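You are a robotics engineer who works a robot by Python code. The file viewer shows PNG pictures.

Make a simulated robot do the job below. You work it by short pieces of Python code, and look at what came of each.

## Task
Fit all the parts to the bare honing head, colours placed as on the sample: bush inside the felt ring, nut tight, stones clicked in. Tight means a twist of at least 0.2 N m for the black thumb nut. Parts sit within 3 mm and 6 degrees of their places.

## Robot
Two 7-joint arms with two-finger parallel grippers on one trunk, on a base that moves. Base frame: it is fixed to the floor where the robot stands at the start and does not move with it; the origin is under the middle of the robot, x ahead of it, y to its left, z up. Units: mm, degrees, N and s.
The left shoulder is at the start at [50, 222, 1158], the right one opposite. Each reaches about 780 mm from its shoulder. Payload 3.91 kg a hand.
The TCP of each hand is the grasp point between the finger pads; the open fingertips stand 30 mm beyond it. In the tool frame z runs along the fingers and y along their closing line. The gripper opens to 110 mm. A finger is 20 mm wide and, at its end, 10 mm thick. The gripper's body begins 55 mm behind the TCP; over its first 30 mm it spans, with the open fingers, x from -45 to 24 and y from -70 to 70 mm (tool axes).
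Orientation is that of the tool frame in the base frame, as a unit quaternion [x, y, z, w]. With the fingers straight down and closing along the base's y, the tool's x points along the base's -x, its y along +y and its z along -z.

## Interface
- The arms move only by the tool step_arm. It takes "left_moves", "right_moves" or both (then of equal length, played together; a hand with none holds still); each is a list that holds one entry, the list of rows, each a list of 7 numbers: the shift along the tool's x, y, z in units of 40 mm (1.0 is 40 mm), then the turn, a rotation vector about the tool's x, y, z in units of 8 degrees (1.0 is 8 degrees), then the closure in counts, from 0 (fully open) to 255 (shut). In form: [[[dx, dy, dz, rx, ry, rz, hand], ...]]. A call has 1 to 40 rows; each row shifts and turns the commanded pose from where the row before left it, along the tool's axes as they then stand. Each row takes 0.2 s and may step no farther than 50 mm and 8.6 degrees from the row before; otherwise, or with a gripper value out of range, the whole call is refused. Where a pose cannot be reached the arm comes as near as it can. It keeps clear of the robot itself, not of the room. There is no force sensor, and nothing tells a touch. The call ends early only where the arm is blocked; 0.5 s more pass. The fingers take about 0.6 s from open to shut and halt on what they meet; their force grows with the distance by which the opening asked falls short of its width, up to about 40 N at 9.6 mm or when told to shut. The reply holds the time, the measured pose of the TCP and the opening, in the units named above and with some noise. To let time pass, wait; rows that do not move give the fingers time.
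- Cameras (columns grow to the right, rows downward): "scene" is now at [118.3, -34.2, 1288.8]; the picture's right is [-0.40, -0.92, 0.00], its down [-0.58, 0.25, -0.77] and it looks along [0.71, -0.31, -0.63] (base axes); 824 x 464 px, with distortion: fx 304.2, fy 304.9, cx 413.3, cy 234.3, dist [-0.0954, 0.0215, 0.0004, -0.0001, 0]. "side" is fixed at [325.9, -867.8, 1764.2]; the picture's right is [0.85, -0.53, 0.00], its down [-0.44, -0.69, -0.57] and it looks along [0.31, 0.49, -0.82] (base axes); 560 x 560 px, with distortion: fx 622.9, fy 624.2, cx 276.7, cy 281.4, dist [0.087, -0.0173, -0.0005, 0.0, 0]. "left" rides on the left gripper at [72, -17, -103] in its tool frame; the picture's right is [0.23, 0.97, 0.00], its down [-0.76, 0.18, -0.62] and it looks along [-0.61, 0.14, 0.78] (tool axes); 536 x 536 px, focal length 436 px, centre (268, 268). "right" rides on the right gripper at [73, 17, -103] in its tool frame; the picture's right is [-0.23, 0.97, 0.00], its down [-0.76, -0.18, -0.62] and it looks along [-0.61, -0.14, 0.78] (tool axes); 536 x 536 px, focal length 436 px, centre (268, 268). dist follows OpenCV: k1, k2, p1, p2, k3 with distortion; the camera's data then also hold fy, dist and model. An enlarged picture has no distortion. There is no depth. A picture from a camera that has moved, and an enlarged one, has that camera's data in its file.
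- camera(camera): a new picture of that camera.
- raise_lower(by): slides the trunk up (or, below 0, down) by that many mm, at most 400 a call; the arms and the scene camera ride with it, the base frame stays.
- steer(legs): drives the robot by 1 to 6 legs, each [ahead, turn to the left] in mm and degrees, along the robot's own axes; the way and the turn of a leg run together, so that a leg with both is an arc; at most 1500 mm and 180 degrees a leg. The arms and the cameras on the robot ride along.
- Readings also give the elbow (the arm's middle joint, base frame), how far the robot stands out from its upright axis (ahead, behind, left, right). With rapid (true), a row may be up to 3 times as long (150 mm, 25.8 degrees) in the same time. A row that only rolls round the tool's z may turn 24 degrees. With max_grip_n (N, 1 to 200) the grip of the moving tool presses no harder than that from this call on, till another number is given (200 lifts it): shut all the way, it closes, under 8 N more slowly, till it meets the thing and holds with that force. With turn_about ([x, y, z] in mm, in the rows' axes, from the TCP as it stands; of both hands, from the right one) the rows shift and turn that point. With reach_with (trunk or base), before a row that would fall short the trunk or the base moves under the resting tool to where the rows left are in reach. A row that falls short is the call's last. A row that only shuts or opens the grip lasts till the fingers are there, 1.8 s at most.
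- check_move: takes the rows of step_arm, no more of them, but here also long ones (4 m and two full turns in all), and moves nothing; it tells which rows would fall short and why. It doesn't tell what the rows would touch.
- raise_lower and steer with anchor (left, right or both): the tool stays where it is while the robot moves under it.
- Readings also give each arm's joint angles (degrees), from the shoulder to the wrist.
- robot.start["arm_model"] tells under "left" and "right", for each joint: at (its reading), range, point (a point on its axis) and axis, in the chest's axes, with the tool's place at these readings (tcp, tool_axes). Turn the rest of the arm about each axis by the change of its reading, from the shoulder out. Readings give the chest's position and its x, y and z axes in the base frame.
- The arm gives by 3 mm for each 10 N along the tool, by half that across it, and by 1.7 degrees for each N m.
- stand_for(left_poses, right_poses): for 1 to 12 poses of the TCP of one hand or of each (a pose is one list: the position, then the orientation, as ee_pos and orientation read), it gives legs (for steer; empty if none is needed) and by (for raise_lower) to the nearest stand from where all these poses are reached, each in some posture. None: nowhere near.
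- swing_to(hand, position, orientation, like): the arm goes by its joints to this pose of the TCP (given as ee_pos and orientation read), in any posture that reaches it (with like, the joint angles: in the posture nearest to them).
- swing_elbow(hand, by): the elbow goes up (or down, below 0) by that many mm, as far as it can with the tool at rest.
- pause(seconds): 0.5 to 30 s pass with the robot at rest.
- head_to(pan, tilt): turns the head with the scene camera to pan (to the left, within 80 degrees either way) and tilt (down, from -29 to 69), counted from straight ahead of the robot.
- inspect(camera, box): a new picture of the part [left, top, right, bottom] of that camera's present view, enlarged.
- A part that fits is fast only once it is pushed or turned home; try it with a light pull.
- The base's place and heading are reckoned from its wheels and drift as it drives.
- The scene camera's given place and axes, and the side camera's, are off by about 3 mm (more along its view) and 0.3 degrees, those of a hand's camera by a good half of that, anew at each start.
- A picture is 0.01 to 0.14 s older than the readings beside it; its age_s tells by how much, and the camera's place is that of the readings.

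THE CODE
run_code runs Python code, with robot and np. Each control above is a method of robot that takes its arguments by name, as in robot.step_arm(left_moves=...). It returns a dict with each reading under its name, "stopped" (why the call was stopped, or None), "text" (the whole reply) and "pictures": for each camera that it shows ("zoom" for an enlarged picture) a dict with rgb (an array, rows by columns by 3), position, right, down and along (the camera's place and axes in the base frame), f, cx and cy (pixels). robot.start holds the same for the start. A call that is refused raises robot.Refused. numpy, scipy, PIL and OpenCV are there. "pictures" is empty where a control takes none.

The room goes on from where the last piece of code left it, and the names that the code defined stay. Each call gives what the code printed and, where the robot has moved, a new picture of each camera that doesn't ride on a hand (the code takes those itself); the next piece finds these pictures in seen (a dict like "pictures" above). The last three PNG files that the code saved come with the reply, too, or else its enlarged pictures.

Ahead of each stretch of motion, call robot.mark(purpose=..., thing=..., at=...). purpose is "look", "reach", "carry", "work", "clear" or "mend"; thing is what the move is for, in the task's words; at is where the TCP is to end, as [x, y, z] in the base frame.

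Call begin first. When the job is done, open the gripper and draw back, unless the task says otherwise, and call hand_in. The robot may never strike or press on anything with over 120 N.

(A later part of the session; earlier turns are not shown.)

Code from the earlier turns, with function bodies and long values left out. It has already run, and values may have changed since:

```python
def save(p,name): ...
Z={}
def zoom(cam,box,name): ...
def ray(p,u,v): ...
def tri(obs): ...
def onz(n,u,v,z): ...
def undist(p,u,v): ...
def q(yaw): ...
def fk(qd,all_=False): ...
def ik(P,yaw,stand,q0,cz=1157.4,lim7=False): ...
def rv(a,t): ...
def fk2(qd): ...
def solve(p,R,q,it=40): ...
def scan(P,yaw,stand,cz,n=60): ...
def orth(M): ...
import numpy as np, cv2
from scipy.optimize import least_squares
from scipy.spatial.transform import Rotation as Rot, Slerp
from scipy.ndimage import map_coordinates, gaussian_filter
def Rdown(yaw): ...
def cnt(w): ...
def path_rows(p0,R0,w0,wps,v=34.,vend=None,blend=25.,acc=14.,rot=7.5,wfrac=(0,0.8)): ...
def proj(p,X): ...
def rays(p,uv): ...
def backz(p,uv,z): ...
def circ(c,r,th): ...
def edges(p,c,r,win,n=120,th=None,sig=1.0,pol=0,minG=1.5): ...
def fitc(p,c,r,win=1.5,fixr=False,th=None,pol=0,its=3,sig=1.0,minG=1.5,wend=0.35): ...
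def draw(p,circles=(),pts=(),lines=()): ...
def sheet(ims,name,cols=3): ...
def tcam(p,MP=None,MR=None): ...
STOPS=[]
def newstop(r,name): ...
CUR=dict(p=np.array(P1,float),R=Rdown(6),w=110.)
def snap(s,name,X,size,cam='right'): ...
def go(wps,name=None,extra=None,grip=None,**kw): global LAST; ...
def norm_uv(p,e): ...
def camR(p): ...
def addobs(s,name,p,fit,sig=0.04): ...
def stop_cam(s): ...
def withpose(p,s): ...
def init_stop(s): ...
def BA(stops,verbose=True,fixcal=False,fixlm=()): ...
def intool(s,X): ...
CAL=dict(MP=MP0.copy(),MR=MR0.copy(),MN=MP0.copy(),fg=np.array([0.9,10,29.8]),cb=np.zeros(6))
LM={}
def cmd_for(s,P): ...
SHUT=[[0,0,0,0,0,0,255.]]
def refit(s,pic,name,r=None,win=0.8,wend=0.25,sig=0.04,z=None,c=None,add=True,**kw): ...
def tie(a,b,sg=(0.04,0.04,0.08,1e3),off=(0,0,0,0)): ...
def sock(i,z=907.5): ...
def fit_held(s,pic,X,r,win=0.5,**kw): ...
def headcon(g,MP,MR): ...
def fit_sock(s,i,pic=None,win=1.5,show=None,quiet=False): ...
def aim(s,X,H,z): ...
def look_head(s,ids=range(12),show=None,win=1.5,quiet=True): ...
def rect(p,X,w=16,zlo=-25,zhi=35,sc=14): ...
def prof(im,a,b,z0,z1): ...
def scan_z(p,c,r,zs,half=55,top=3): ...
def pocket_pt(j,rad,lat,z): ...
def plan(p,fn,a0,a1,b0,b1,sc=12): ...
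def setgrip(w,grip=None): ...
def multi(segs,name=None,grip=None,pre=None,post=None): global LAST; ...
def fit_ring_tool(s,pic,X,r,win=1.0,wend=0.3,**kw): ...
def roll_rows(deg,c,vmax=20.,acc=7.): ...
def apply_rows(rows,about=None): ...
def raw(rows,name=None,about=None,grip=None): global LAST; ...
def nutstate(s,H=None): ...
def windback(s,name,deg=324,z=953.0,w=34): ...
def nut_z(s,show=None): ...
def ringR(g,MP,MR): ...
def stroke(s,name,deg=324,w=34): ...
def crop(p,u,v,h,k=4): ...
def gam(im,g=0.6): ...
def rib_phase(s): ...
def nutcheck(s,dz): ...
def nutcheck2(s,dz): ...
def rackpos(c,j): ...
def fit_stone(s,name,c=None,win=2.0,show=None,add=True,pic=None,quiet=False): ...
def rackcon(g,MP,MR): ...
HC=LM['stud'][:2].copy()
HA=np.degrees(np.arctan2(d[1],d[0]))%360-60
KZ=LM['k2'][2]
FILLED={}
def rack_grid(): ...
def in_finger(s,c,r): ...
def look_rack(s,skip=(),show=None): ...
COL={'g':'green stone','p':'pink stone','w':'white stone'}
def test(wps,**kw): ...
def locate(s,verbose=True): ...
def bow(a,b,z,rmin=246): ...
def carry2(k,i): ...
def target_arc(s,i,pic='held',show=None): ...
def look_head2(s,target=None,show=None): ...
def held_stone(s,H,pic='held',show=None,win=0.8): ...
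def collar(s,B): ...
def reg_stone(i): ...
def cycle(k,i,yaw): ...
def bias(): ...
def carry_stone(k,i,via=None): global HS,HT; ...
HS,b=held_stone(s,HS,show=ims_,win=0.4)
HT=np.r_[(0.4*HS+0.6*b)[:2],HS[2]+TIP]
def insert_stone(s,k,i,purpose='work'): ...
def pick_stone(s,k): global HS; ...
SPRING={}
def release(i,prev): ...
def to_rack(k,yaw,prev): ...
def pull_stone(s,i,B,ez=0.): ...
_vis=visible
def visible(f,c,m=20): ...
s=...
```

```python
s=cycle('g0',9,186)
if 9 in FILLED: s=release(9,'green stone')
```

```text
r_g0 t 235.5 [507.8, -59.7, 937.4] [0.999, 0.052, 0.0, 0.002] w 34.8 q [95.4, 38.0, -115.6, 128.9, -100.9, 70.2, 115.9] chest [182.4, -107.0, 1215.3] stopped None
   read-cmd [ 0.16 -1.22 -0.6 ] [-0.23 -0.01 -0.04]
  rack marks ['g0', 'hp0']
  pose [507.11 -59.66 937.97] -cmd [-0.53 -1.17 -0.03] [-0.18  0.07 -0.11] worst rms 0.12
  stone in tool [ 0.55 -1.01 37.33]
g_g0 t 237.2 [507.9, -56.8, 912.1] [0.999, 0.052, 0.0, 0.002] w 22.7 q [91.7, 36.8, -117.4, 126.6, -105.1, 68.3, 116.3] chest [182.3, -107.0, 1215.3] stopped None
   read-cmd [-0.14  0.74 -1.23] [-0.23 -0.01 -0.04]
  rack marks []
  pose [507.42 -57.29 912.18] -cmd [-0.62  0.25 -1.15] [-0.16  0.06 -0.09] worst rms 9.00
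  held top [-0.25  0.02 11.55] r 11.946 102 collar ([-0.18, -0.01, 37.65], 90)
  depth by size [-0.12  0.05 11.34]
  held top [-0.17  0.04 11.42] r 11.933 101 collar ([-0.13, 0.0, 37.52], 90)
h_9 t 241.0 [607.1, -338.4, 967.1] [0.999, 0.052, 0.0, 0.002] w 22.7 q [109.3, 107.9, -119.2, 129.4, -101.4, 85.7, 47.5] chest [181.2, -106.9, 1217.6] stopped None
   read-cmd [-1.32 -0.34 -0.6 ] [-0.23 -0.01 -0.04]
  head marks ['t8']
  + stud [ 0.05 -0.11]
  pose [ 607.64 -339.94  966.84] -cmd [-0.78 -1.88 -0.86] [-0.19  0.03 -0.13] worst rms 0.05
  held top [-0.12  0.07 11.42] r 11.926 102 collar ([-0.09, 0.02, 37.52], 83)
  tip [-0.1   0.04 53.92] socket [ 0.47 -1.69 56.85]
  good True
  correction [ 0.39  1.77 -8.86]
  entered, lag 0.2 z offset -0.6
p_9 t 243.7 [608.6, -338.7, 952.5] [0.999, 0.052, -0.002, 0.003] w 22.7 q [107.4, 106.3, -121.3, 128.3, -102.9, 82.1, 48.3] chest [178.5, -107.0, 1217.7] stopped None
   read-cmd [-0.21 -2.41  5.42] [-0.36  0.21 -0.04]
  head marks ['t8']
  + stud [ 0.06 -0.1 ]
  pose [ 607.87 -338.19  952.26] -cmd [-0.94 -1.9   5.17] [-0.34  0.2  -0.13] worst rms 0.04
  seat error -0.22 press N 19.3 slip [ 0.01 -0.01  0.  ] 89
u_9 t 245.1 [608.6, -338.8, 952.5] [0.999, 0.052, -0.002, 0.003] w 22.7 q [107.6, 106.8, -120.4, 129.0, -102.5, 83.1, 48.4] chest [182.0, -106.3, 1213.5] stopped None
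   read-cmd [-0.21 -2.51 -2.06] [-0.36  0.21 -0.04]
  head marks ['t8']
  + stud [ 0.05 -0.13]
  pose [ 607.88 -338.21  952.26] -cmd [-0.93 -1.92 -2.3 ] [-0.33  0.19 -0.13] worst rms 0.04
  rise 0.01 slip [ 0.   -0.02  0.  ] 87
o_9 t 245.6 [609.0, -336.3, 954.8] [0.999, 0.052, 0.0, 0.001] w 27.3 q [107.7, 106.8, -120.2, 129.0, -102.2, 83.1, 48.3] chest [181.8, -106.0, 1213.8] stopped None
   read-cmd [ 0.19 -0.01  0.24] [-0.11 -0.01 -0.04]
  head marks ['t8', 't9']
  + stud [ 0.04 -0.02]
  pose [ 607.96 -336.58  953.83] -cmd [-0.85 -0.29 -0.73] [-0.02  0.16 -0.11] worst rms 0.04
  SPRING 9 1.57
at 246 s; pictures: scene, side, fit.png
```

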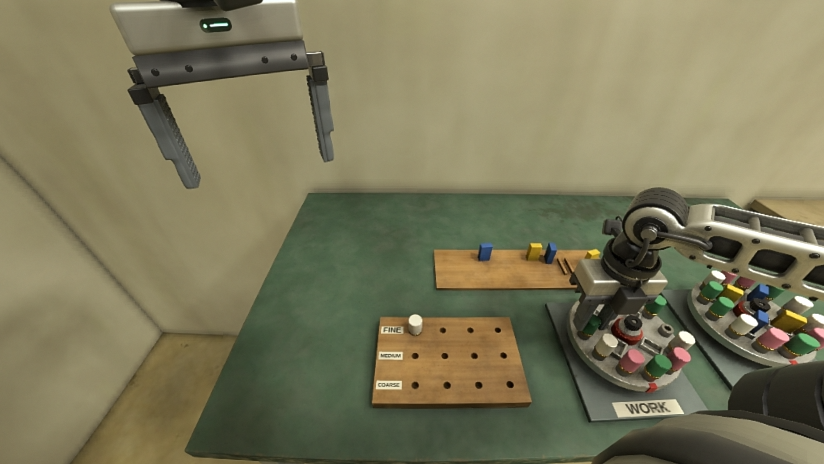

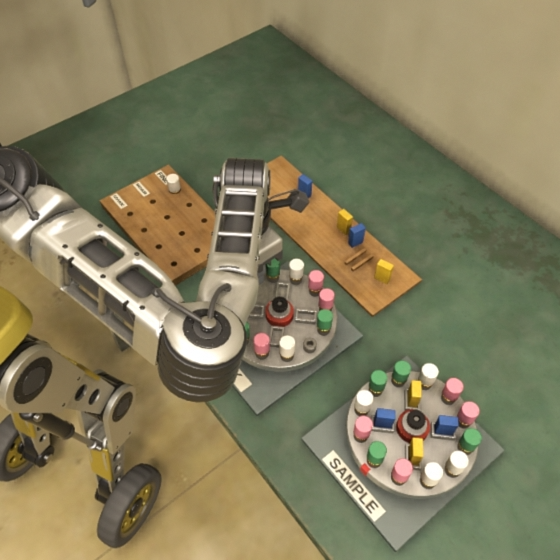

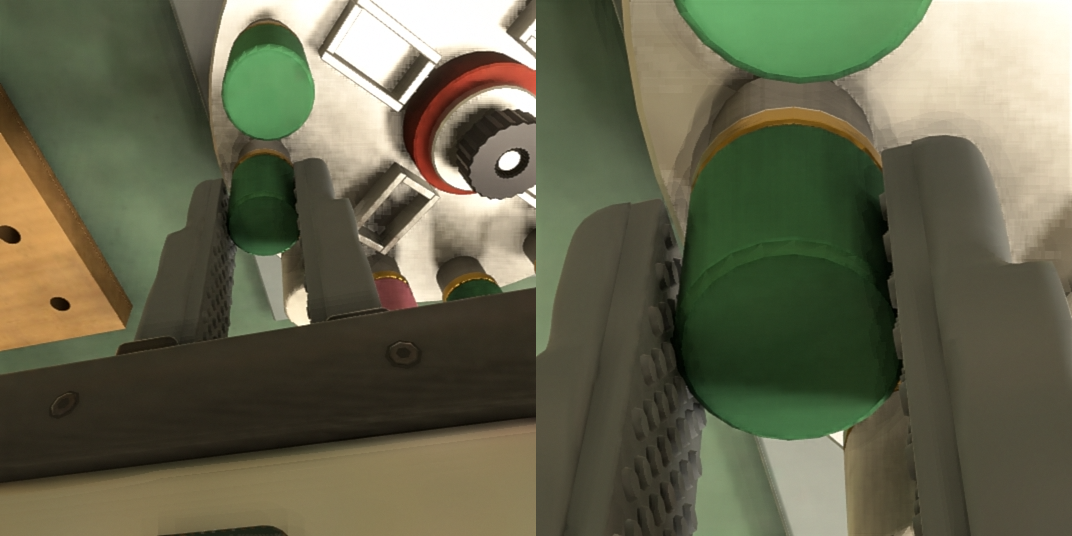

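```python
def lift_wps(s,i,h=48):
    e=np.r_[sock(i,KZ)[:2]-s['tp'][:2],0];e=s['tR'][:,1]*(e@s['tR'][:,1]);e[2]=0
    return [(CUR['p']+e+[0,0,4],None,27.5),(CUR['p']+e+[0,0,h],None,27.5)]
k='w0';P=LM[k][:3];robot.mark(purpose='reach',thing=COL[k[0]],at=[P[0],P[1],913.3]);P=P-bias()
d=CUR['p'][:2]-P[:2];d/=np.linalg.norm(d)
s=go(lift_wps(s,9)+[(np.r_[P[:2]+8*d,976],Rdown(186),36),([P[0],P[1],938],None,34)],'r_'+k,blend=21,v=42,vend=7,acc=12)
look_rack(s);locate(s);print('  stone in tool',intool(s,LM[k]))
assert np.linalg.norm(intool(s,LM[k])[:2])<3 and s['res']<0.2
s=pick_stone(s,k);s=carry2(k,3)
if s['good']:
    s=insert_stone(s,k,3);s=release(3,'white stone')
```

```text
r_w0 t 248.7 [607.3, -48.3, 936.5] [0.999, 0.05, 0.002, 0.001] w 34.9 q [96.9, 41.1, -115.5, 111.2, -93.0, 68.8, 93.7] chest [181.8, -105.9, 1213.4] stopped None
   read-cmd [-0.04 -0.92 -1.5 ] [-0.1  -0.23 -0.27]
  rack marks ['w0']
  pose [607.42 -47.88 937.16] -cmd [ 0.07 -0.51 -0.84] [-0.14 -0.2  -0.16] worst rms 0.04
  stone in tool [-0.61 -0.08 36.53]
g_w0 t 250.3 [607.1, -48.7, 913.6] [0.999, 0.05, 0.002, 0.001] w 22.4 q [93.8, 40.3, -116.6, 109.8, -95.9, 66.6, 94.2] chest [181.7, -105.9, 1213.4] stopped None
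   read-cmd [ 0.24 -1.25 -0.54] [-0.1  -0.23 -0.27]
  rack marks []
  pose [607.64 -48.62 913.21] -cmd [ 0.78 -1.17 -0.93] [-0.18 -0.12 -0.16] worst rms 9.00
  held top [-0.39 -0.02 12.58] r 12.01 100 collar ([-0.31, -0.09, 38.68], 90)
  depth by size [ 0.13  0.11 11.76]
  held top [-0.05  0.07 12.09] r 11.959 95 collar ([-0.11, -0.03, 38.19], 90)
h_3 t 254.6 [625.1, -489.9, 967.4] [0.999, 0.051, 0.0, 0.0] w 22.4 q [111.7, 123.8, -111.2, 111.1, -102.1, 91.6, 13.5] chest [183.6, -106.4, 1216.3] stopped None
   read-cmd [ 0.5  -1.3  -0.97] [-0.   -0.   -0.16]
  head marks ['t2', 't4', 't5']
  + stud [0.03 0.  ]
  pose [ 623.69 -489.21  967.61] -cmd [-0.91 -0.61 -0.75] [-0.06  0.13 -0.17] worst rms 0.06
  held top [-0.    0.05 12.09] r 11.966 97 collar ([-0.06, -0.01, 38.19], 82)
  tip [-0.03  0.01 54.59] socket [ 0.67  0.3  57.64]
  good True
  correction [ 0.72 -0.22 -8.97]
  entered, lag -0.1 z offset -0.7
p_3 t 257.0 [624.7, -489.6, 952.8] [0.999, 0.051, 0.0, 0.001] w 22.4 q [112.6, 123.7, -114.8, 110.0, -103.5, 89.1, 13.2] chest [179.4, -105.3, 1217.4] stopped None
   read-cmd [-0.62 -0.78  4.99] [-0.11 -0.01 -0.16]
  head marks ['t4', 't5']
  + stud [ 0.08 -0.01]
  pose [ 624.17 -489.33  952.83] -cmd [-1.16 -0.51  5.02] [-0.1   0.06 -0.18] worst rms 0.07
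  seat error -0.32 press N 18.9 slip [0.03 0.02 0.  ] 89
u_3 t 258.1 [624.8, -489.6, 952.8] [0.999, 0.051, 0.0, 0.001] w 22.4 q [112.2, 123.8, -114.3, 110.4, -103.4, 89.2, 13.3] chest [182.2, -106.9, 1216.6] stopped None
   read-cmd [-0.52 -0.78 -2.39] [-0.11 -0.01 -0.16]
  head marks ['t4', 't5']
  + stud [0.09 0.01]
  pose [ 624.17 -489.37  952.9 ] -cmd [-1.15 -0.55 -2.29] [-0.09  0.09 -0.18] worst rms 0.07
  rise 0.07 slip [ 0. -0.  0.] 88
o_3 t 258.7 [625.7, -488.8, 954.1] [0.999, 0.051, 0.001, 0.001] w 27.5 q [112.3, 123.7, -114.2, 110.2, -103.3, 89.3, 13.4] chest [182.3, -106.9, 1216.8] stopped None
   read-cmd [ 0.38  0.02 -1.09] [-0.11 -0.12 -0.16]
  head marks ['t3', 't4', 't5']
  + stud [ 0.01 -0.09]
  pose [ 625.45 -489.31  954.21] -cmd [ 0.12 -0.49 -0.98] [-0.15  0.05 -0.16] worst rms 0.07
  SPRING 3 1.31
at 259 s; pictures: scene, side, fit.png
```

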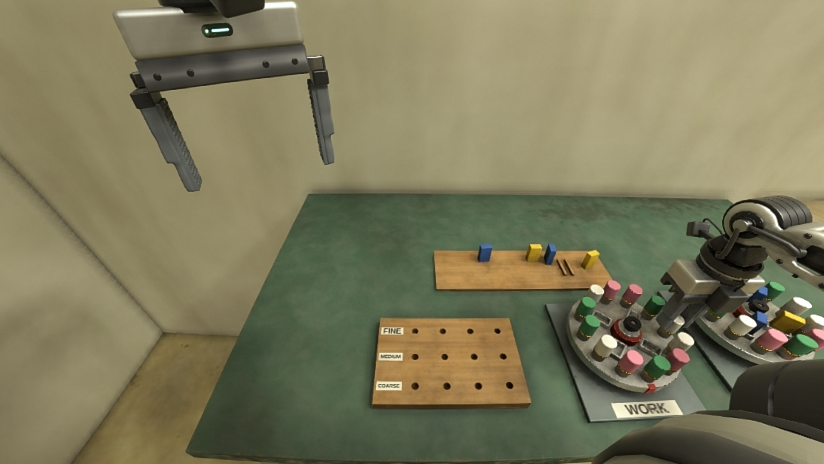

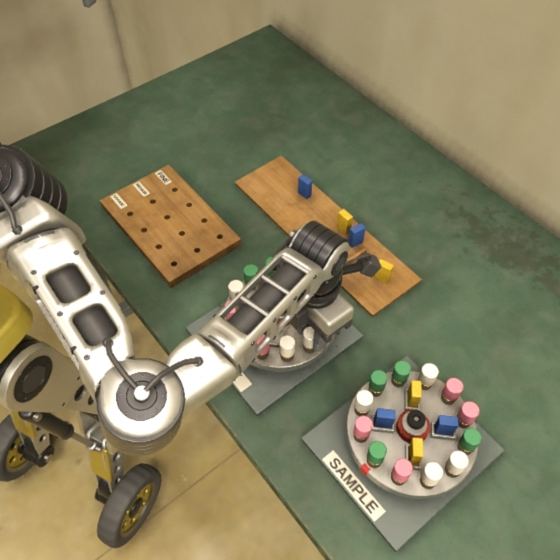

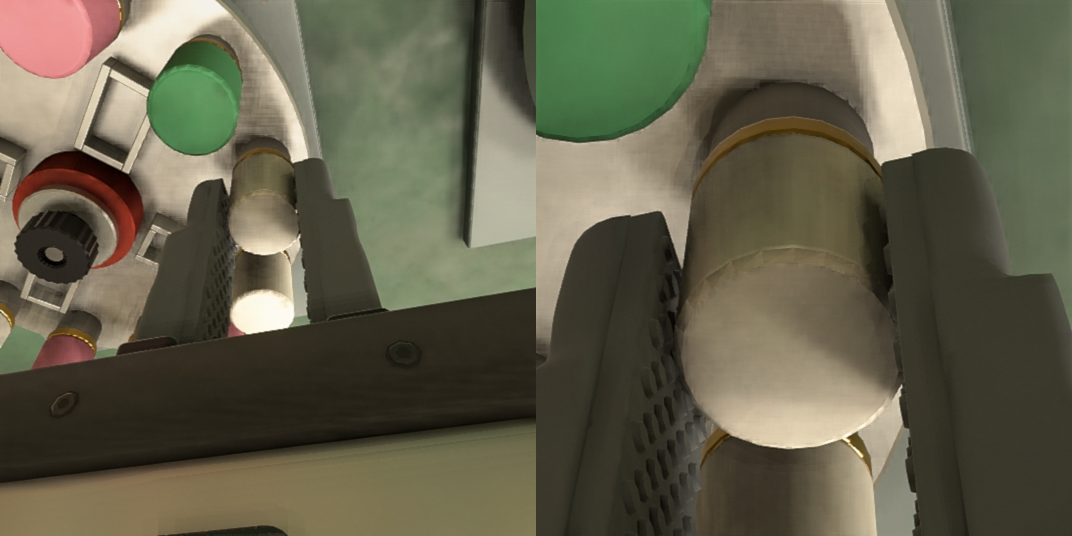

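```python
K=sock(4,KZ);robot.mark(purpose='reach',thing='green stone',at=[K[0],K[1],954])
t=np.r_[K[:2],954.]-np.r_[(s['tp']-s['cmd'][0])[:2],0]*0.5-bias()*0.5
s=go([(CUR['p']+[0,0,30],None,27.5),(t+[0,0,30],None,31),(t+[0,0,20],None,31)],'v_4',blend=8,v=16,acc=7)
look_head2(s);locate(s);print(intool(s,LM['t4']))
t=cmd_for(s,[K[0],K[1],954.])
s=go([(t+[0,0,15],None,30),(t,None,29)],'w_4',extra=SHUT,blend=3,v=10,acc=5);CUR['w']=0;s['contact']=True
look_head2(s,target=4);locate(s)
HS=intool(s,LM['t4']);snap(s,'held',s['tp']+s['tR']@(HS+[0,0,18]),60);H_,B=held_stone(s,HS,win=0.5);print(HS)
robot.mark(purpose='work',thing='green stone',at=[K[0],K[1],954])
z1=s['tp'][2];p0=s['pics']['t5']
s=go([(CUR['p']+[0,0,2.0],None,None)],'u_4b',v=1,acc=1);s['contact']=True
look_head2(s,target=4);locate(s);p=snap(s,'held',s['tp']+s['tR']@(HS+[0,0,18]),60);B2,n=collar(s,B)
print('rise',s['tp'][2]-z1,'slip',B2-B)
assert s['tp'][2]-z1<0.3
s=release(4,'green stone')
save(s['full'],'fit.png')
```

```text
v_4 t 260.5 [660.2, -474.2, 973.9] [0.999, 0.051, 0.001, 0.001] w 31.5 q [112.8, 115.9, -112.8, 106.0, -100.0, 90.8, 16.0] chest [182.1, -106.6, 1214.3] stopped None
   read-cmd [-0.84  0.43 -0.1 ] [-0.11 -0.12 -0.16]
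  head marks ['t4', 't5', 't6']
  pose [ 660.1  -474.93  973.3 ] -cmd [-0.95 -0.3  -0.7 ] [-0.14  0.06 -0.12] worst rms 0.08
[ 0.84  0.37 32.25]
w_4 t 262.0 [661.3, -474.1, 954.5] [0.999, 0.051, 0.001, 0.001] w 22.3 q [111.9, 115.4, -115.8, 105.0, -100.5, 86.8, 16.0] chest [182.0, -106.5, 1214.3] stopped None
   read-cmd [-0.59  0.89 -0.2 ] [-0.11 -0.12 -0.16]
  head marks ['t5']
  pose [ 660.73 -475.11  954.5 ] -cmd [-1.16 -0.12 -0.2 ] [-0.08  0.06 -0.11] worst rms 0.06
  held top [ 0.2   0.1  13.44] r 11.9 98 collar ([0.09, 0.07, 39.54], 80)
[ 0.2   0.19 13.44]
u_4b t 262.8 [661.3, -474.1, 954.5] [0.999, 0.051, 0.001, 0.001] w 22.3 q [111.8, 115.5, -115.7, 105.0, -100.5, 86.8, 16.0] chest [182.4, -106.6, 1214.2] stopped None
   read-cmd [-0.59  0.89 -2.2 ] [-0.11 -0.12 -0.16]
  head marks ['t5']
  pose [ 660.73 -475.13  954.46] -cmd [-1.15 -0.14 -2.24] [-0.06  0.07 -0.1 ] worst rms 0.05
rise -0.0395397258758976 slip [ 0.01 -0.    0.  ]
o_4 t 263.4 [662.2, -476.5, 957.0] [0.999, 0.051, 0.001, 0.0] w 27.5 q [111.8, 115.5, -115.3, 105.1, -100.3, 87.1, 16.0] chest [182.1, -106.7, 1214.3] stopped None
   read-cmd [ 0.31 -1.51  0.3 ] [ 0.01 -0.11 -0.16]
  head marks ['t4', 't5']
  pose [ 660.8  -475.42  956.88] -cmd [-1.09 -0.43  0.18] [ 0.08  0.03 -0.16] worst rms 0.07
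  SPRING 4 2.42
at 263 s; pictures: scene, side, fit.png
```

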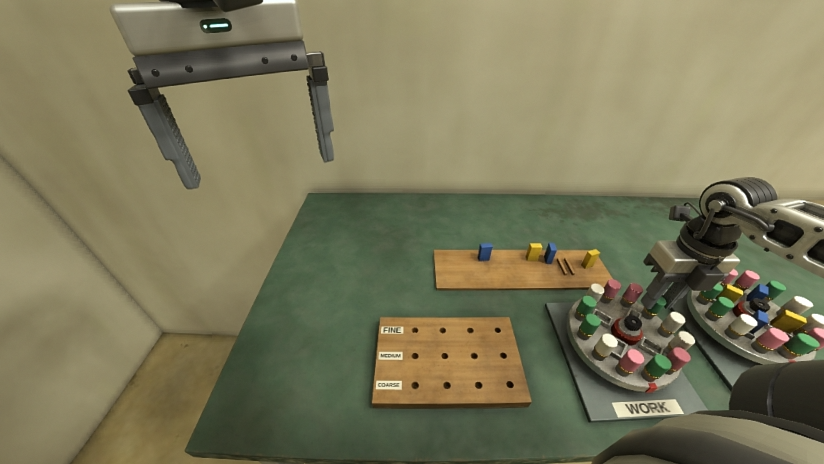

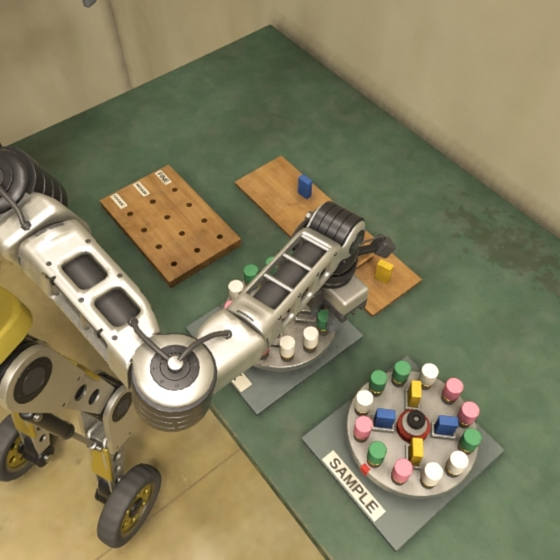

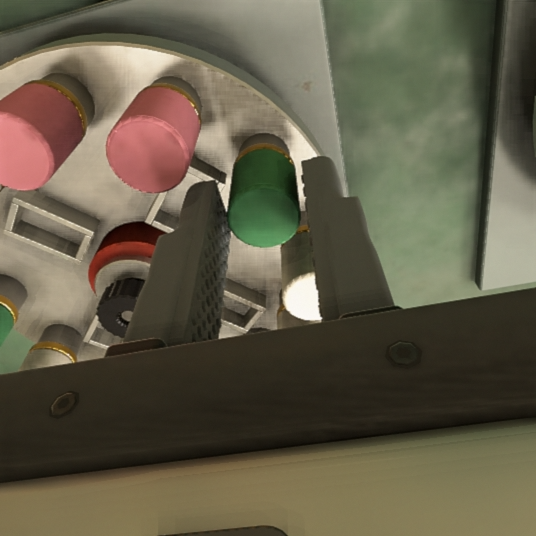

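```python
def S_(n): return [x for x in STOPS if x['name']==n][-1]
b4=S_('b4');print(b4['tp'],HC,HA,KZ)
def profile(p,fn,us,vs,sig=0.8):
    """mean colour across vs for each u"""
    im=gaussian_filter(p['rgb'].astype(np.float32),(sig,sig,0))
    O=fn(0,0);U_=fn(1,0)-O;V_=fn(0,1)-O
    uv=proj(p,O+us[:,None,None]*U_+vs[None,:,None]*V_)-.5
    return np.stack([map_coordinates(im[...,k],[uv[...,1],uv[...,0]],order=1,mode='nearest') for k in range(3)],-1).mean(1)
def peaks(us,pr,top=6):
    from scipy.signal import find_peaks
    g=np.linalg.norm(np.gradient(pr,us,axis=0),axis=1);sg=np.sign(np.gradient(pr.sum(1)));k,_=find_peaks(g);k=np.sort(k[np.argsort(-g[k])][:top])
    return [(round(float(us[i]),2),int(g[i]*sg[i])) for i in k]
outs=[]
for j in (1.5,10.5):
    p=withpose(b4['pics']['p%g'%j],b4)
    for z in (905.8,):
        im=plan(p,lambda a,b:pocket_pt(j,a,b,z),23,62,-13,13,sc=20);outs.append(im)
        us=np.arange(24,61,0.02);print(j,z,'radial',peaks(us,profile(p,lambda a,b:pocket_pt(j,a,b,z),us,np.linspace(-5,5,20)),10))
        us=np.arange(-12,12,0.02);print(j,z,'lateral',peaks(us,profile(p,lambda a,b:pocket_pt(j,b,a,z),us,np.linspace(33,52,20)),10))
sheet(outs,'fit.png',2)
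BL={'blue1':[819.5,-185.6],'yel1':[832,-297.5],'blue2':[831.5,-335.6],'yel2':[825,-425.4]}
outs=[]
for k,c in BL.items():
    outs.append(plan(withpose(Z['r1'],STOPS[0]),lambda a,b:np.array([c[0]+a,c[1]+b,902.]),-22,22,-22,22,sc=10))
sheet(outs,'sc.png',4)
```

```text
[ 614.21 -414.06  932.85] [ 616.08 -413.95] 186.17780289104383 909.9772697693268
1.5 905.8 radial [(25.8, -124), (26.52, 265), (26.9, 345), (29.0, 420), (29.36, -689), (54.54, -137), (55.38, 187), (56.6, 240), (56.92, 694), (59.3, -487)]
1.5 905.8 lateral [(-10.3, 443), (-9.88, -138), (-7.88, -468), (-7.58, 299), (1.94, -112), (2.0, -110), (7.68, 462), (8.14, -119), (10.12, -289), (10.44, 145)]
10.5 905.8 radial [(25.06, -82), (25.92, -73), (26.86, 182), (29.16, -81), (29.5, -154), (56.04, -68), (56.88, 541), (59.1, -501), (59.62, -79), (59.86, 619)]
10.5 905.8 lateral [(-10.12, 236), (-8.02, 544), (-7.62, -783), (-2.84, 60), (-2.64, 66), (-2.52, 61), (7.58, -359), (7.9, 565), (9.98, 371), (10.38, -778)]
at 263 s; pictures: fit.png, sc.png
```

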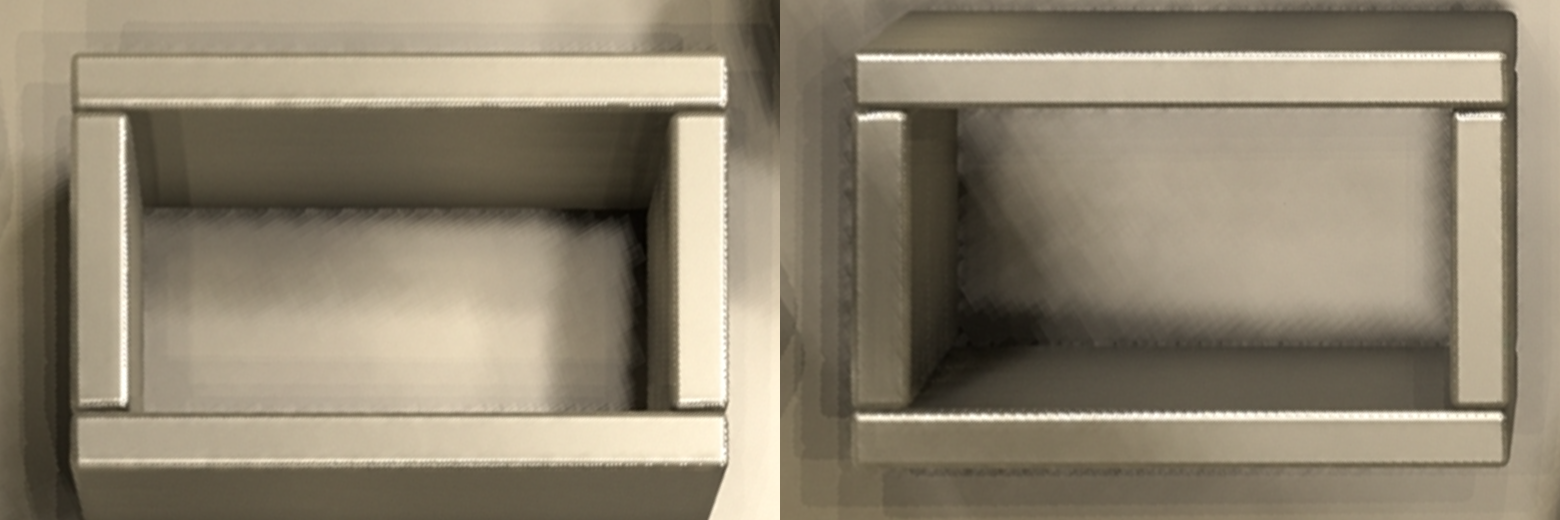

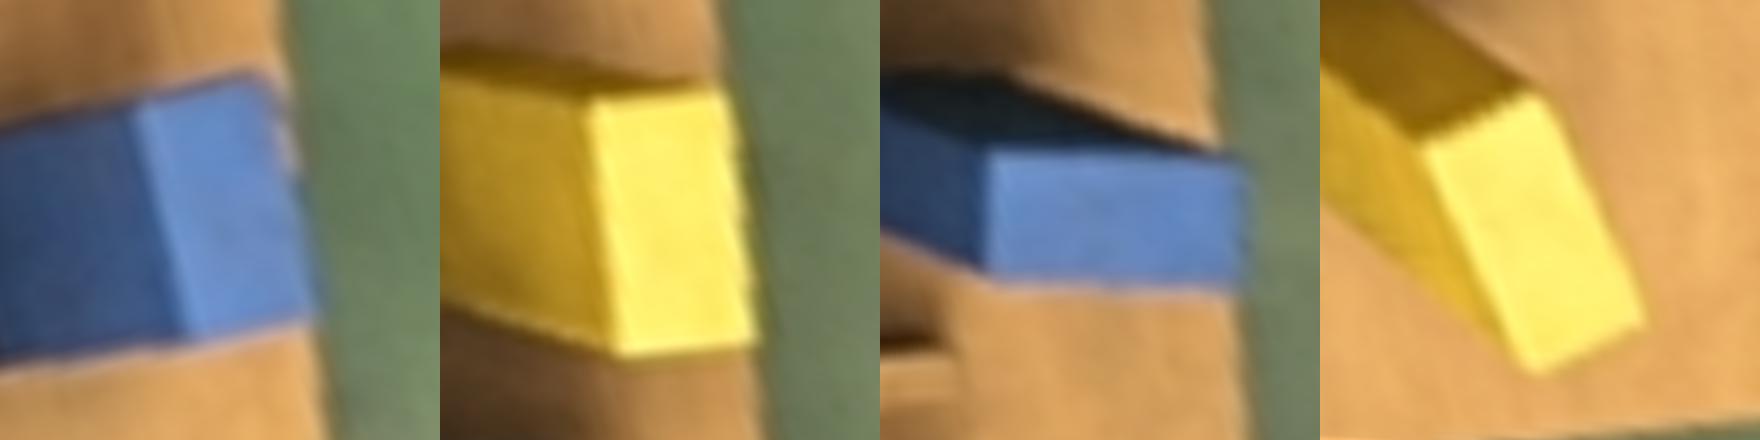

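```python
BK={'blue1':np.array([820.4,-184.5,103.3]),'yel1':np.array([833.2,-297.7,96.6]),'blue2':np.array([833.3,-335.4,-1.9]),'yel2':np.array([824.6,-426.7,115.5])}
BZ=902.3
def to_block(k,yaw,lift,thing):
    B=BK[k];robot.mark(purpose='reach',thing=thing,at=[B[0],B[1],913.])
    P=np.r_[B[:2],0]-bias();d=CUR['p'][:2]-P[:2];d/=np.linalg.norm(d)
    s=go(lift+[(np.r_[P[:2]+8*d,978],Rdown(yaw),32),([P[0],P[1],939],None,32)],'r_'+k,blend=21,v=42,vend=7,acc=12,rot=8.3)
    init_stop(s);locate(s);snap(s,k,np.r_[B[:2],BZ-16],64);return s
s=to_block('yel2',295.5,[(CUR['p']+[0,0,46],None,27.5)],'yellow block')
def box_lines(B,z,L=26,W=14,H=44):
    a=np.radians(B[2]);u=np.array([np.cos(a),np.sin(a),0]);v=np.array([-u[1],u[0],0]);c=np.r_[B[:2],z]
    T=[c+sx*L/2*u+sy*W/2*v for sx,sy in[(1,1),(1,-1),(-1,-1),(-1,1),(1,1)]]
    return [T,[t-[0,0,H] for t in T]]
p=withpose(s['pics']['yel2'],s)
sheet([s['full']['rgb'],p['rgb'],draw(p,lines=box_lines(BK['yel2'],BZ))],'fit.png')
```

```text
r_yel2 t 267.7 [824.2, -428.3, 938.1] [0.534, 0.846, 0.003, 0.0] w 31.7 q [97.0, 76.4, -119.2, 63.5, -77.9, 70.6, -101.0] chest [182.8, -106.6, 1218.1] stopped None
   read-cmd [-0.73 -2.45 -0.9 ] [ 0.29 -0.18 -0.02]
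  pose [ 824.27 -427.89  938.28] -cmd [-0.66 -2.04 -0.72] [ 0.16 -0.2   0.01] worst rms 9.00
at 268 s; pictures: scene, side, fit.png
```

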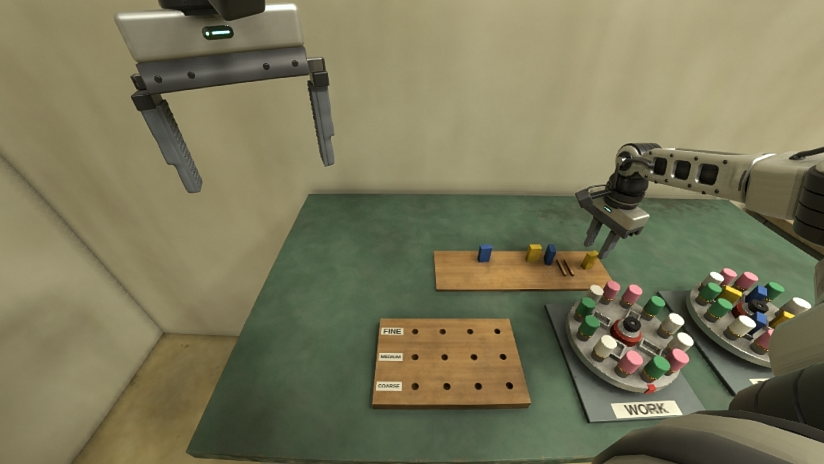

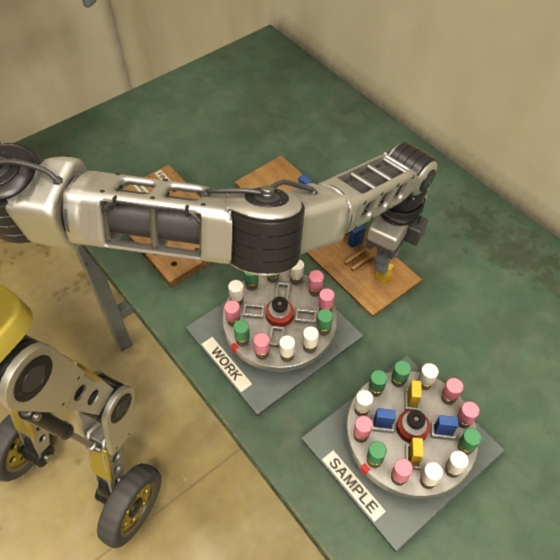

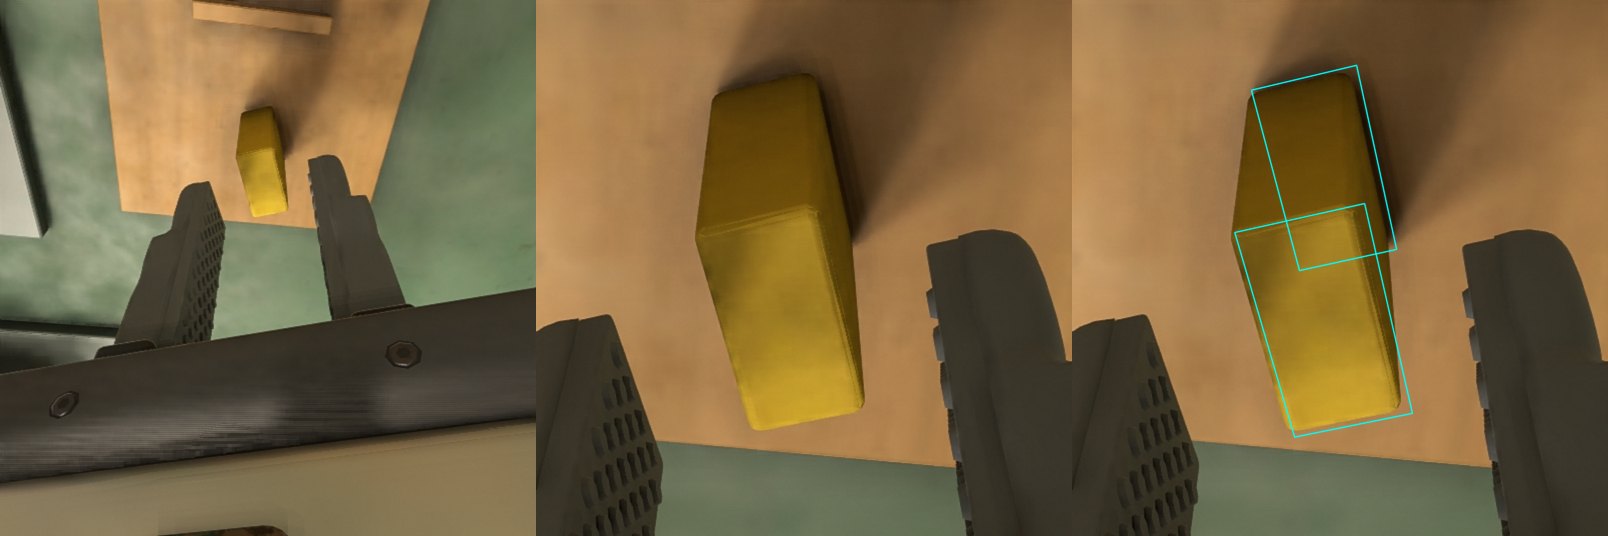

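```python
from scipy.spatial import ConvexHull
RHO=0.9
def box_core(c,R,dims):
    h=np.array(dims)/2-RHO
    V=np.array([[a,b,d] for a in(-1,1) for b in(-1,1) for d in(-1,1)])*h
    return c+V@R.T
EDG=[(i,j) for i in range(8) for j in range(i+1,8) if bin(i^j).count('1')==1]
def sil_pts(p,c,R,dims,win=1.0,keep=None,n=26,colour='y'):
    V=box_core(c,R,dims);uv=proj(p,V);hv=ConvexHull(uv).vertices;C=p['position']
    im=gaussian_filter(p['rgb'].astype(np.float32),(0.9,0.9,0));out=[]
    for a,b in zip(hv,np.roll(hv,-1)):
        nrm=np.cross(V[a]-C,V[b]-C);nrm/=np.linalg.norm(nrm)
        if nrm@(c-C)>0:nrm=-nrm
        for t in np.linspace(0.08,0.92,n):
            X=V[a]+(V[b]-V[a])*t+nrm*RHO
            if keep is not None and not keep(X): continue
            o=np.linspace(-win,win,41);q=proj(p,X+o[:,None]*nrm)
            if q.min()<3 or q.max()>532: continue
            pr=np.stack([map_coordinates(im[...,k],[q[:,1]-.5,q[:,0]-.5],order=1) for k in range(3)],-1)
            g=np.linalg.norm(np.gradient(pr,axis=0),axis=1);k=int(np.argmax(g))
            if k in(0,40) or g[k]/np.linalg.norm(q[1]-q[0])<1.2: continue
            dk=0.5*(g[k-1]-g[k+1])/(g[k-1]-2*g[k]+g[k+1]-1e-9);out.append((a,b,q[k]+(q[k+1]-q[k])*dk))
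    return out
def sil_res(p,pts,c,R,dims):
    V=box_core(c,R,dims);C=p['position'];A=np.array([x[0] for x in pts]);B=np.array([x[1] for x in pts]);d=rays(p,np.array([x[2] for x in pts]))
    nn=np.cross(d,V[B]-V[A]);nn/=np.linalg.norm(nn,axis=1)[:,None];nn*=np.sign(nn@(C-c))[:,None]
    return ((C-V[A])*nn).sum(1)-RHO
def Rz(a): return Rot.from_euler('z',a,degrees=True).as_matrix()
BOARD=858.3
def fit_block(s,k,dims,free=False):
    p=withpose(s['pics'][k],s);x=np.r_[BK[k],dims]
    un=lambda x:(np.array([x[0],x[1],BOARD+x[5]/2]),Rz(x[2]),x[3:6])
    for win in (2.0,1.0,0.5,0.4):
        pts=sil_pts(p,*un(x),win=win)
        f=lambda y:np.r_[sil_res(p,pts,*un(y)),(y[3:]-dims)*(0.02 if free else 30)]
        o=least_squares(f,x,loss='cauchy',f_scale=win/5);x=o.x
    r_=f(x)[:-3];print(k,x,'n',len(pts),'med',round(np.median(np.abs(r_)),3))
    return x,draw(p,pts=[[q[2] for q,e in zip(pts,r_) if abs(e)<0.15]])
x,im=fit_block(s,'yel2',np.array([26,13.5,44.]),free=True);save({'rgb':im},'fit.png')
# sizes from the side camera's close-up
for k,nm in [('yel2','s_parts2'),('blue2','s_parts2'),('blue1','s_parts6')]:
    p=Z[nm];y=np.r_[BK[k][:2]+[1.5,0],BK[k][2],26,13.5,44];un=lambda x:(np.array([x[0],x[1],857.7+x[5]/2]),Rz(x[2]),x[3:6])
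    for win in (3,1.5,0.8,0.6):
        pts=sil_pts(p,*un(y),win=win);o=least_squares(lambda v:sil_res(p,pts,*un(v)),y,loss='cauchy',f_scale=win/5);y=o.x
    print(k,y,len(pts),np.median(np.abs(o.fun)))
```

```text
yel2 [ 823.75 -426.87  115.35   25.3    13.8    44.36] n 154 med 0.014
yel2 [ 827.04 -426.    115.8    25.51   12.55   44.05] 137 0.057176887701183454
blue2 [ 835.61 -334.85   -2.28   25.45   13.74   43.48] 156 0.05072923902821458
blue1 [ 823.22 -183.52  102.37   25.82   13.37   43.48] 156 0.056136481116004666
at 268 s; pictures: fit.png
```

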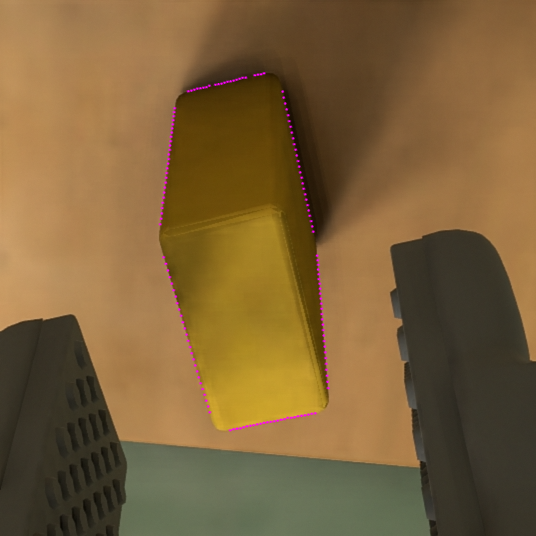

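```python
DIM=np.array([26,14,44.])
p=withpose(s['pics']['yel2'],s);x0=np.r_[x[:3],880.4]
pts=sil_pts(p,np.array([x[0],x[1],BOARD+x[5]/2]),Rz(x[2]),x[3:6],win=0.4)
for RHO in (0.6,0.9,1.2,1.5,1.8):
    o=least_squares(lambda v:sil_res(p,pts,np.r_[v[:2],v[3]],Rz(v[2]),DIM),x0,loss='cauchy',f_scale=0.08)
    o2=least_squares(lambda v:sil_res(p,pts,np.r_[v[:2],BOARD+v[5]/2],Rz(v[2]),v[3:]),x,loss='cauchy',f_scale=0.08)
    print(RHO,o.x,'bottom',o.x[3]-22,round(np.sqrt(np.mean(np.minimum(o.fun**2,.04))),3),'| free',o2.x,round(np.sqrt(np.mean(np.minimum(o2.fun**2,.04))),3))
```

```text
0.6 [ 824.05 -428.1   115.01  877.8 ] bottom 855.7997427360826 0.054 | free [ 823.75 -426.8   115.35   25.01   13.72   44.48] 0.031
0.9 [ 823.96 -427.78  115.09  878.57] bottom 856.5665406189465 0.044 | free [ 823.75 -426.86  115.34   25.29   13.8    44.38] 0.031
1.2 [ 823.87 -427.46  115.18  879.32] bottom 857.3246482046229 0.037 | free [ 823.75 -426.92  115.34   25.56   13.88   44.27] 0.032
1.5 [ 823.79 -427.14  115.26  880.07] bottom 858.0734477228089 0.033 | free [ 823.75 -426.98  115.33   25.83   13.96   44.17] 0.032
1.8 [ 823.71 -426.83  115.33  880.82] bottom 858.8170611279395 0.032 | free [ 823.75 -427.05  115.32   26.11   14.04   44.07] 0.032
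at 268 s; pictures: none, as the robot has not moved
```

```python
RHO=1.65
def pick_block(s,k,yaw):
    global HK
    x,im=fit_block(s,k,DIM);BK[k]=x[:3]
    dy=(x[2]-yaw+90)%180-90;R=Rdown(yaw+dy)
    assert abs(dy)<4 and np.linalg.norm(intool(s,np.r_[x[:2],BZ])[:2])<4
    t=cmd_for(s,[x[0],x[1],912.1])
    s=go([(t+[0,0,17],R,22),(t,None,20)],'g_'+k,extra=SHUT,grip=200,blend=4,v=14,acc=6);CUR['w']=0;s['contact']=True
    init_stop(s);locate(s)
    HK=np.array([0,0,s['tp'][2]-BOARD-22,0]);return s
def held_block(s,win0=2.0,show=None,zs=0.4):
    """centre (x,y,z) and tilt about y of the block in the tool frame"""
    global HK
    snap(s,'held',s['tp']+s['tR']@(HK[:3]+[0,0,-3]),62)
    q=tcam(s['pics']['held'],CAL['MP'],CAL['MR']);C=CAL['MP']
    def keep(X):
        for z in np.linspace(-30,min(30.5,X[2]),25):
            Y=C+(X-C)*(z-C[2])/(X[2]-C[2])
            if abs(Y[0])<11 and 5.6<abs(Y[1])<23: return False
        return True
    un=lambda v:(v[:3],Rot.from_euler('y',v[3],degrees=True).as_matrix(),DIM);x=HK.copy();x0=HK.copy()
    for win in [w for w in(2.0,1.0,0.5,0.35) if w<=win0]:
        pts=sil_pts(q,*un(x),win=win,keep=keep,n=40)
        f=lambda v:np.r_[sil_res(q,pts,*un(v))/np.sqrt(len(pts)/8),(v[1]-0.05)*0.05/0.06,(v[2]-x0[2])*0.05/zs,v[3]*0.05/0.15]
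        x=least_squares(f,x,loss='cauchy',f_scale=win/8).x
    r_=sil_res(q,pts,*un(x));from collections import Counter
    print('  block in tool',x,'n',dict(Counter((int(a),int(b)) for (a,b,_),e in zip(pts,r_) if abs(e)<0.12)),'med',round(np.median(np.abs(r_)),3))
    HK=x
    if show is not None: show.append(draw(q,pts=[[u[2] for u,e in zip(pts,r_) if abs(e)<0.12]]))
s=pick_block(s,'yel2',295.5);print(HK)
ims_=[];held_block(s,show=ims_);sheet([s['full']['rgb']]+ims_,'fit.png')
```

```text
yel2 [ 823.76 -427.06  115.32   26.     14.     44.  ] n 154 med 0.016
g_yel2 t 269.5 [823.9, -425.5, 913.6] [0.534, 0.846, 0.002, 0.001] w 12.8 q [92.5, 74.6, -119.6, 61.5, -75.6, 66.5, -101.8] chest [182.7, -106.6, 1218.1] stopped None
   read-cmd [-0.52 -0.49  0.78] [ 0.13 -0.22  0.16]
  pose [ 823.93 -425.69  913.29] -cmd [-0.49 -0.68  0.47] [-0.02 -0.23  0.14] worst rms 9.00
[ 0.    0.   32.99  0.  ]
  block in tool [-0.75 -0.34 33.56  0.84] n {(4, 5): 23, (5, 7): 29, (7, 3): 19, (2, 0): 26} med 0.031
at 270 s; pictures: scene, side, fit.png
```

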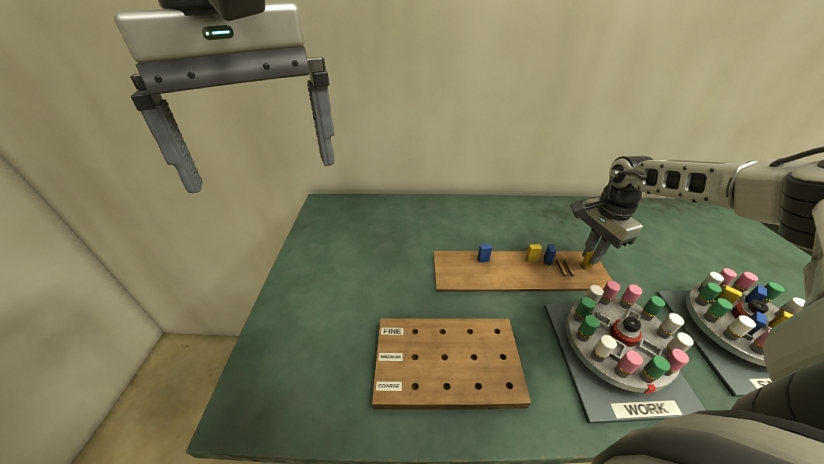

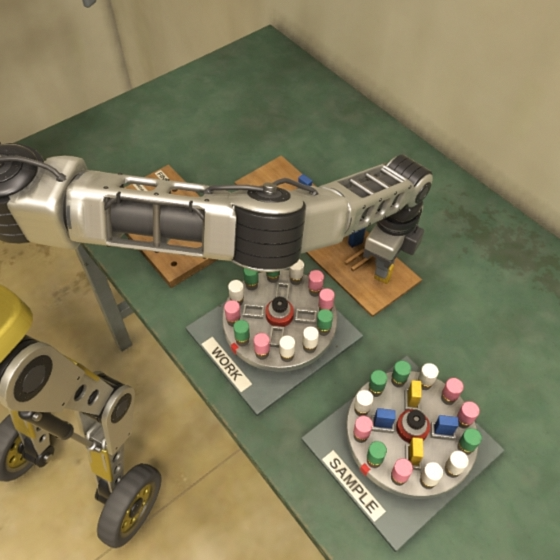

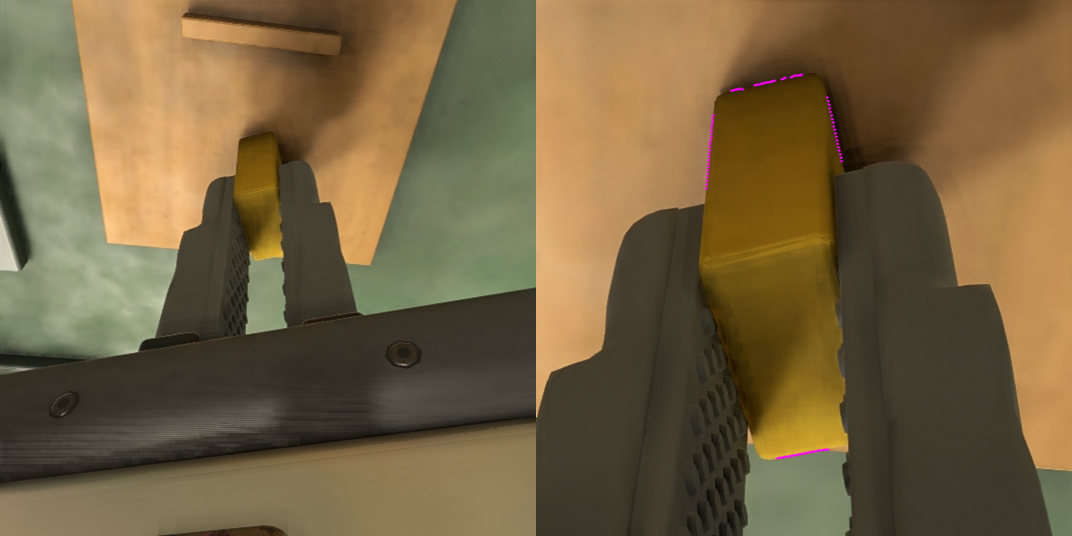

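```python
def held_block(s,win0=2.0,show=None,zs=0.4):
    global HK
    snap(s,'held',s['tp']+s['tR']@(HK[:3]+[0,0,-3]),62)
    q=tcam(s['pics']['held'],CAL['MP'],CAL['MR']);C=CAL['MP']
    def keep(X):
        for z in np.linspace(-30,min(30.5,X[2]),25):
            Y=C+(X-C)*(z-C[2])/(X[2]-C[2])
            if abs(Y[0])<11 and 5.6<abs(Y[1])<23: return False
        return True
    un=lambda v:(v[:3],Rot.from_euler('y',v[3],degrees=True).as_matrix(),DIM);x=HK.copy()
    for win in [w for w in(2.0,1.0,0.5,0.35) if w<=win0]:
        pts=sil_pts(q,*un(x),win=win,keep=keep,n=40)
        def f(v):
            e=sil_res(q,pts,*un(v));k=win/4;e=np.sign(e)*k*np.sqrt(np.log1p((e/k)**2))
            return np.r_[e/0.05/np.sqrt(len(pts)/6),(v[1]-0.05)/0.08,(v[2]-HKZ)/zs,v[3]/0.2]
        x=least_squares(f,x).x
    r_=sil_res(q,pts,*un(x));from collections import Counter
    per={e_:(int(sum(1 for u in pts if u[:2]==e_)),round(float(np.median([e for u,e in zip(pts,r_) if u[:2]==e_])),2)) for e_ in {u[:2] for u in pts}}
    print('  block in tool',x,{(int(a),int(b)):v for (a,b),v in per.items()})
    HK=x
    if show is not None: show.append(draw(q,pts=[[u[2] for u in pts]]))
PZ=905.9;PLATE=896.2
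def pocket(j,z=PZ): return pocket_pt(j,43.0,0,z)
def carry_block(j,yaw,thing):
    K=pocket(j);R=Rdown(yaw);robot.mark(purpose='carry',thing=thing,at=[K[0],K[1],PLATE+22+HK[2]])
    t=np.r_[K[:2]-R.apply(HK[:3])[:2],PZ+22+HK[2]+4.0]-bias()
    d=CUR['p'][:2]-K[:2];d/=np.linalg.norm(d)
    Rm=Slerp([0,1],Rot.concatenate([CUR['R'],R]))([0.0])[0]
    s=go([(CUR['p']+[0,0,98],Rm,None),(t+np.r_[3*d,52],R,None),(t,None,None)],'h_b%g'%j,blend=34,v=42,vend=5,acc=9)
    ok=look_head2(s);locate(s);ims_=[];held_block(s,win0=1.0,show=ims_)
    print('  pocket in tool',intool(s,K),'foot',HK[:3]+[np.radians(HK[3])*22,0,22])
    sheet([s['full']['rgb']]+ims_,'fit.png');return s
HKZ=32.99;HK=np.array([-0.5,0,33.,0]);held_block(s)
s=carry_block(1.5,HA+45,'yellow block')
z1=robot.inspect(camera='side',box=[230,280,324,374])['pictures']['zoom'];z2=robot.inspect(camera='scene',box=[615,315,695,360])['pictures']['zoom']
sheet([z1['rgb'],z2['rgb']],'sc.png')
```

```text
block in tool [-0.16 -0.03 32.6   0.12] {(4, 5): (40, 0.02), (2, 0): (25, 0.01), (5, 7): (38, 0.01), (7, 3): (18, -0.26)}
h_b1.5 t 273.6 [590.3, -446.5, 964.6] [0.902, 0.433, 0.001, -0.002] w 12.8 q [106.7, 126.8, -110.4, 123.4, -101.8, 89.7, -22.8] chest [182.7, -106.5, 1213.1] stopped None
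   read-cmd [ 0.72 -0.3   0.1 ] [ 0.26 -0.    0.11]
  head marks ['t0', 't3', 't4', 't11']
  + stud [-0.08  0.09]
  pose [ 589.44 -447.58  964.35] -cmd [-0.15 -1.39 -0.15] [ 0.26  0.05 -0.01] worst rms 0.18
  block in tool [-0.15 -0.04 32.69  0.1 ] {(4, 5): (40, 0.0), (2, 0): (25, 0.01), (5, 7): (40, 0.0), (7, 3): (19, -0.17)}
  pocket in tool [-0.27 -0.13 58.45] foot [-0.11 -0.04 54.69]
at 274 s; pictures: scene, side, fit.png, sc.png
```

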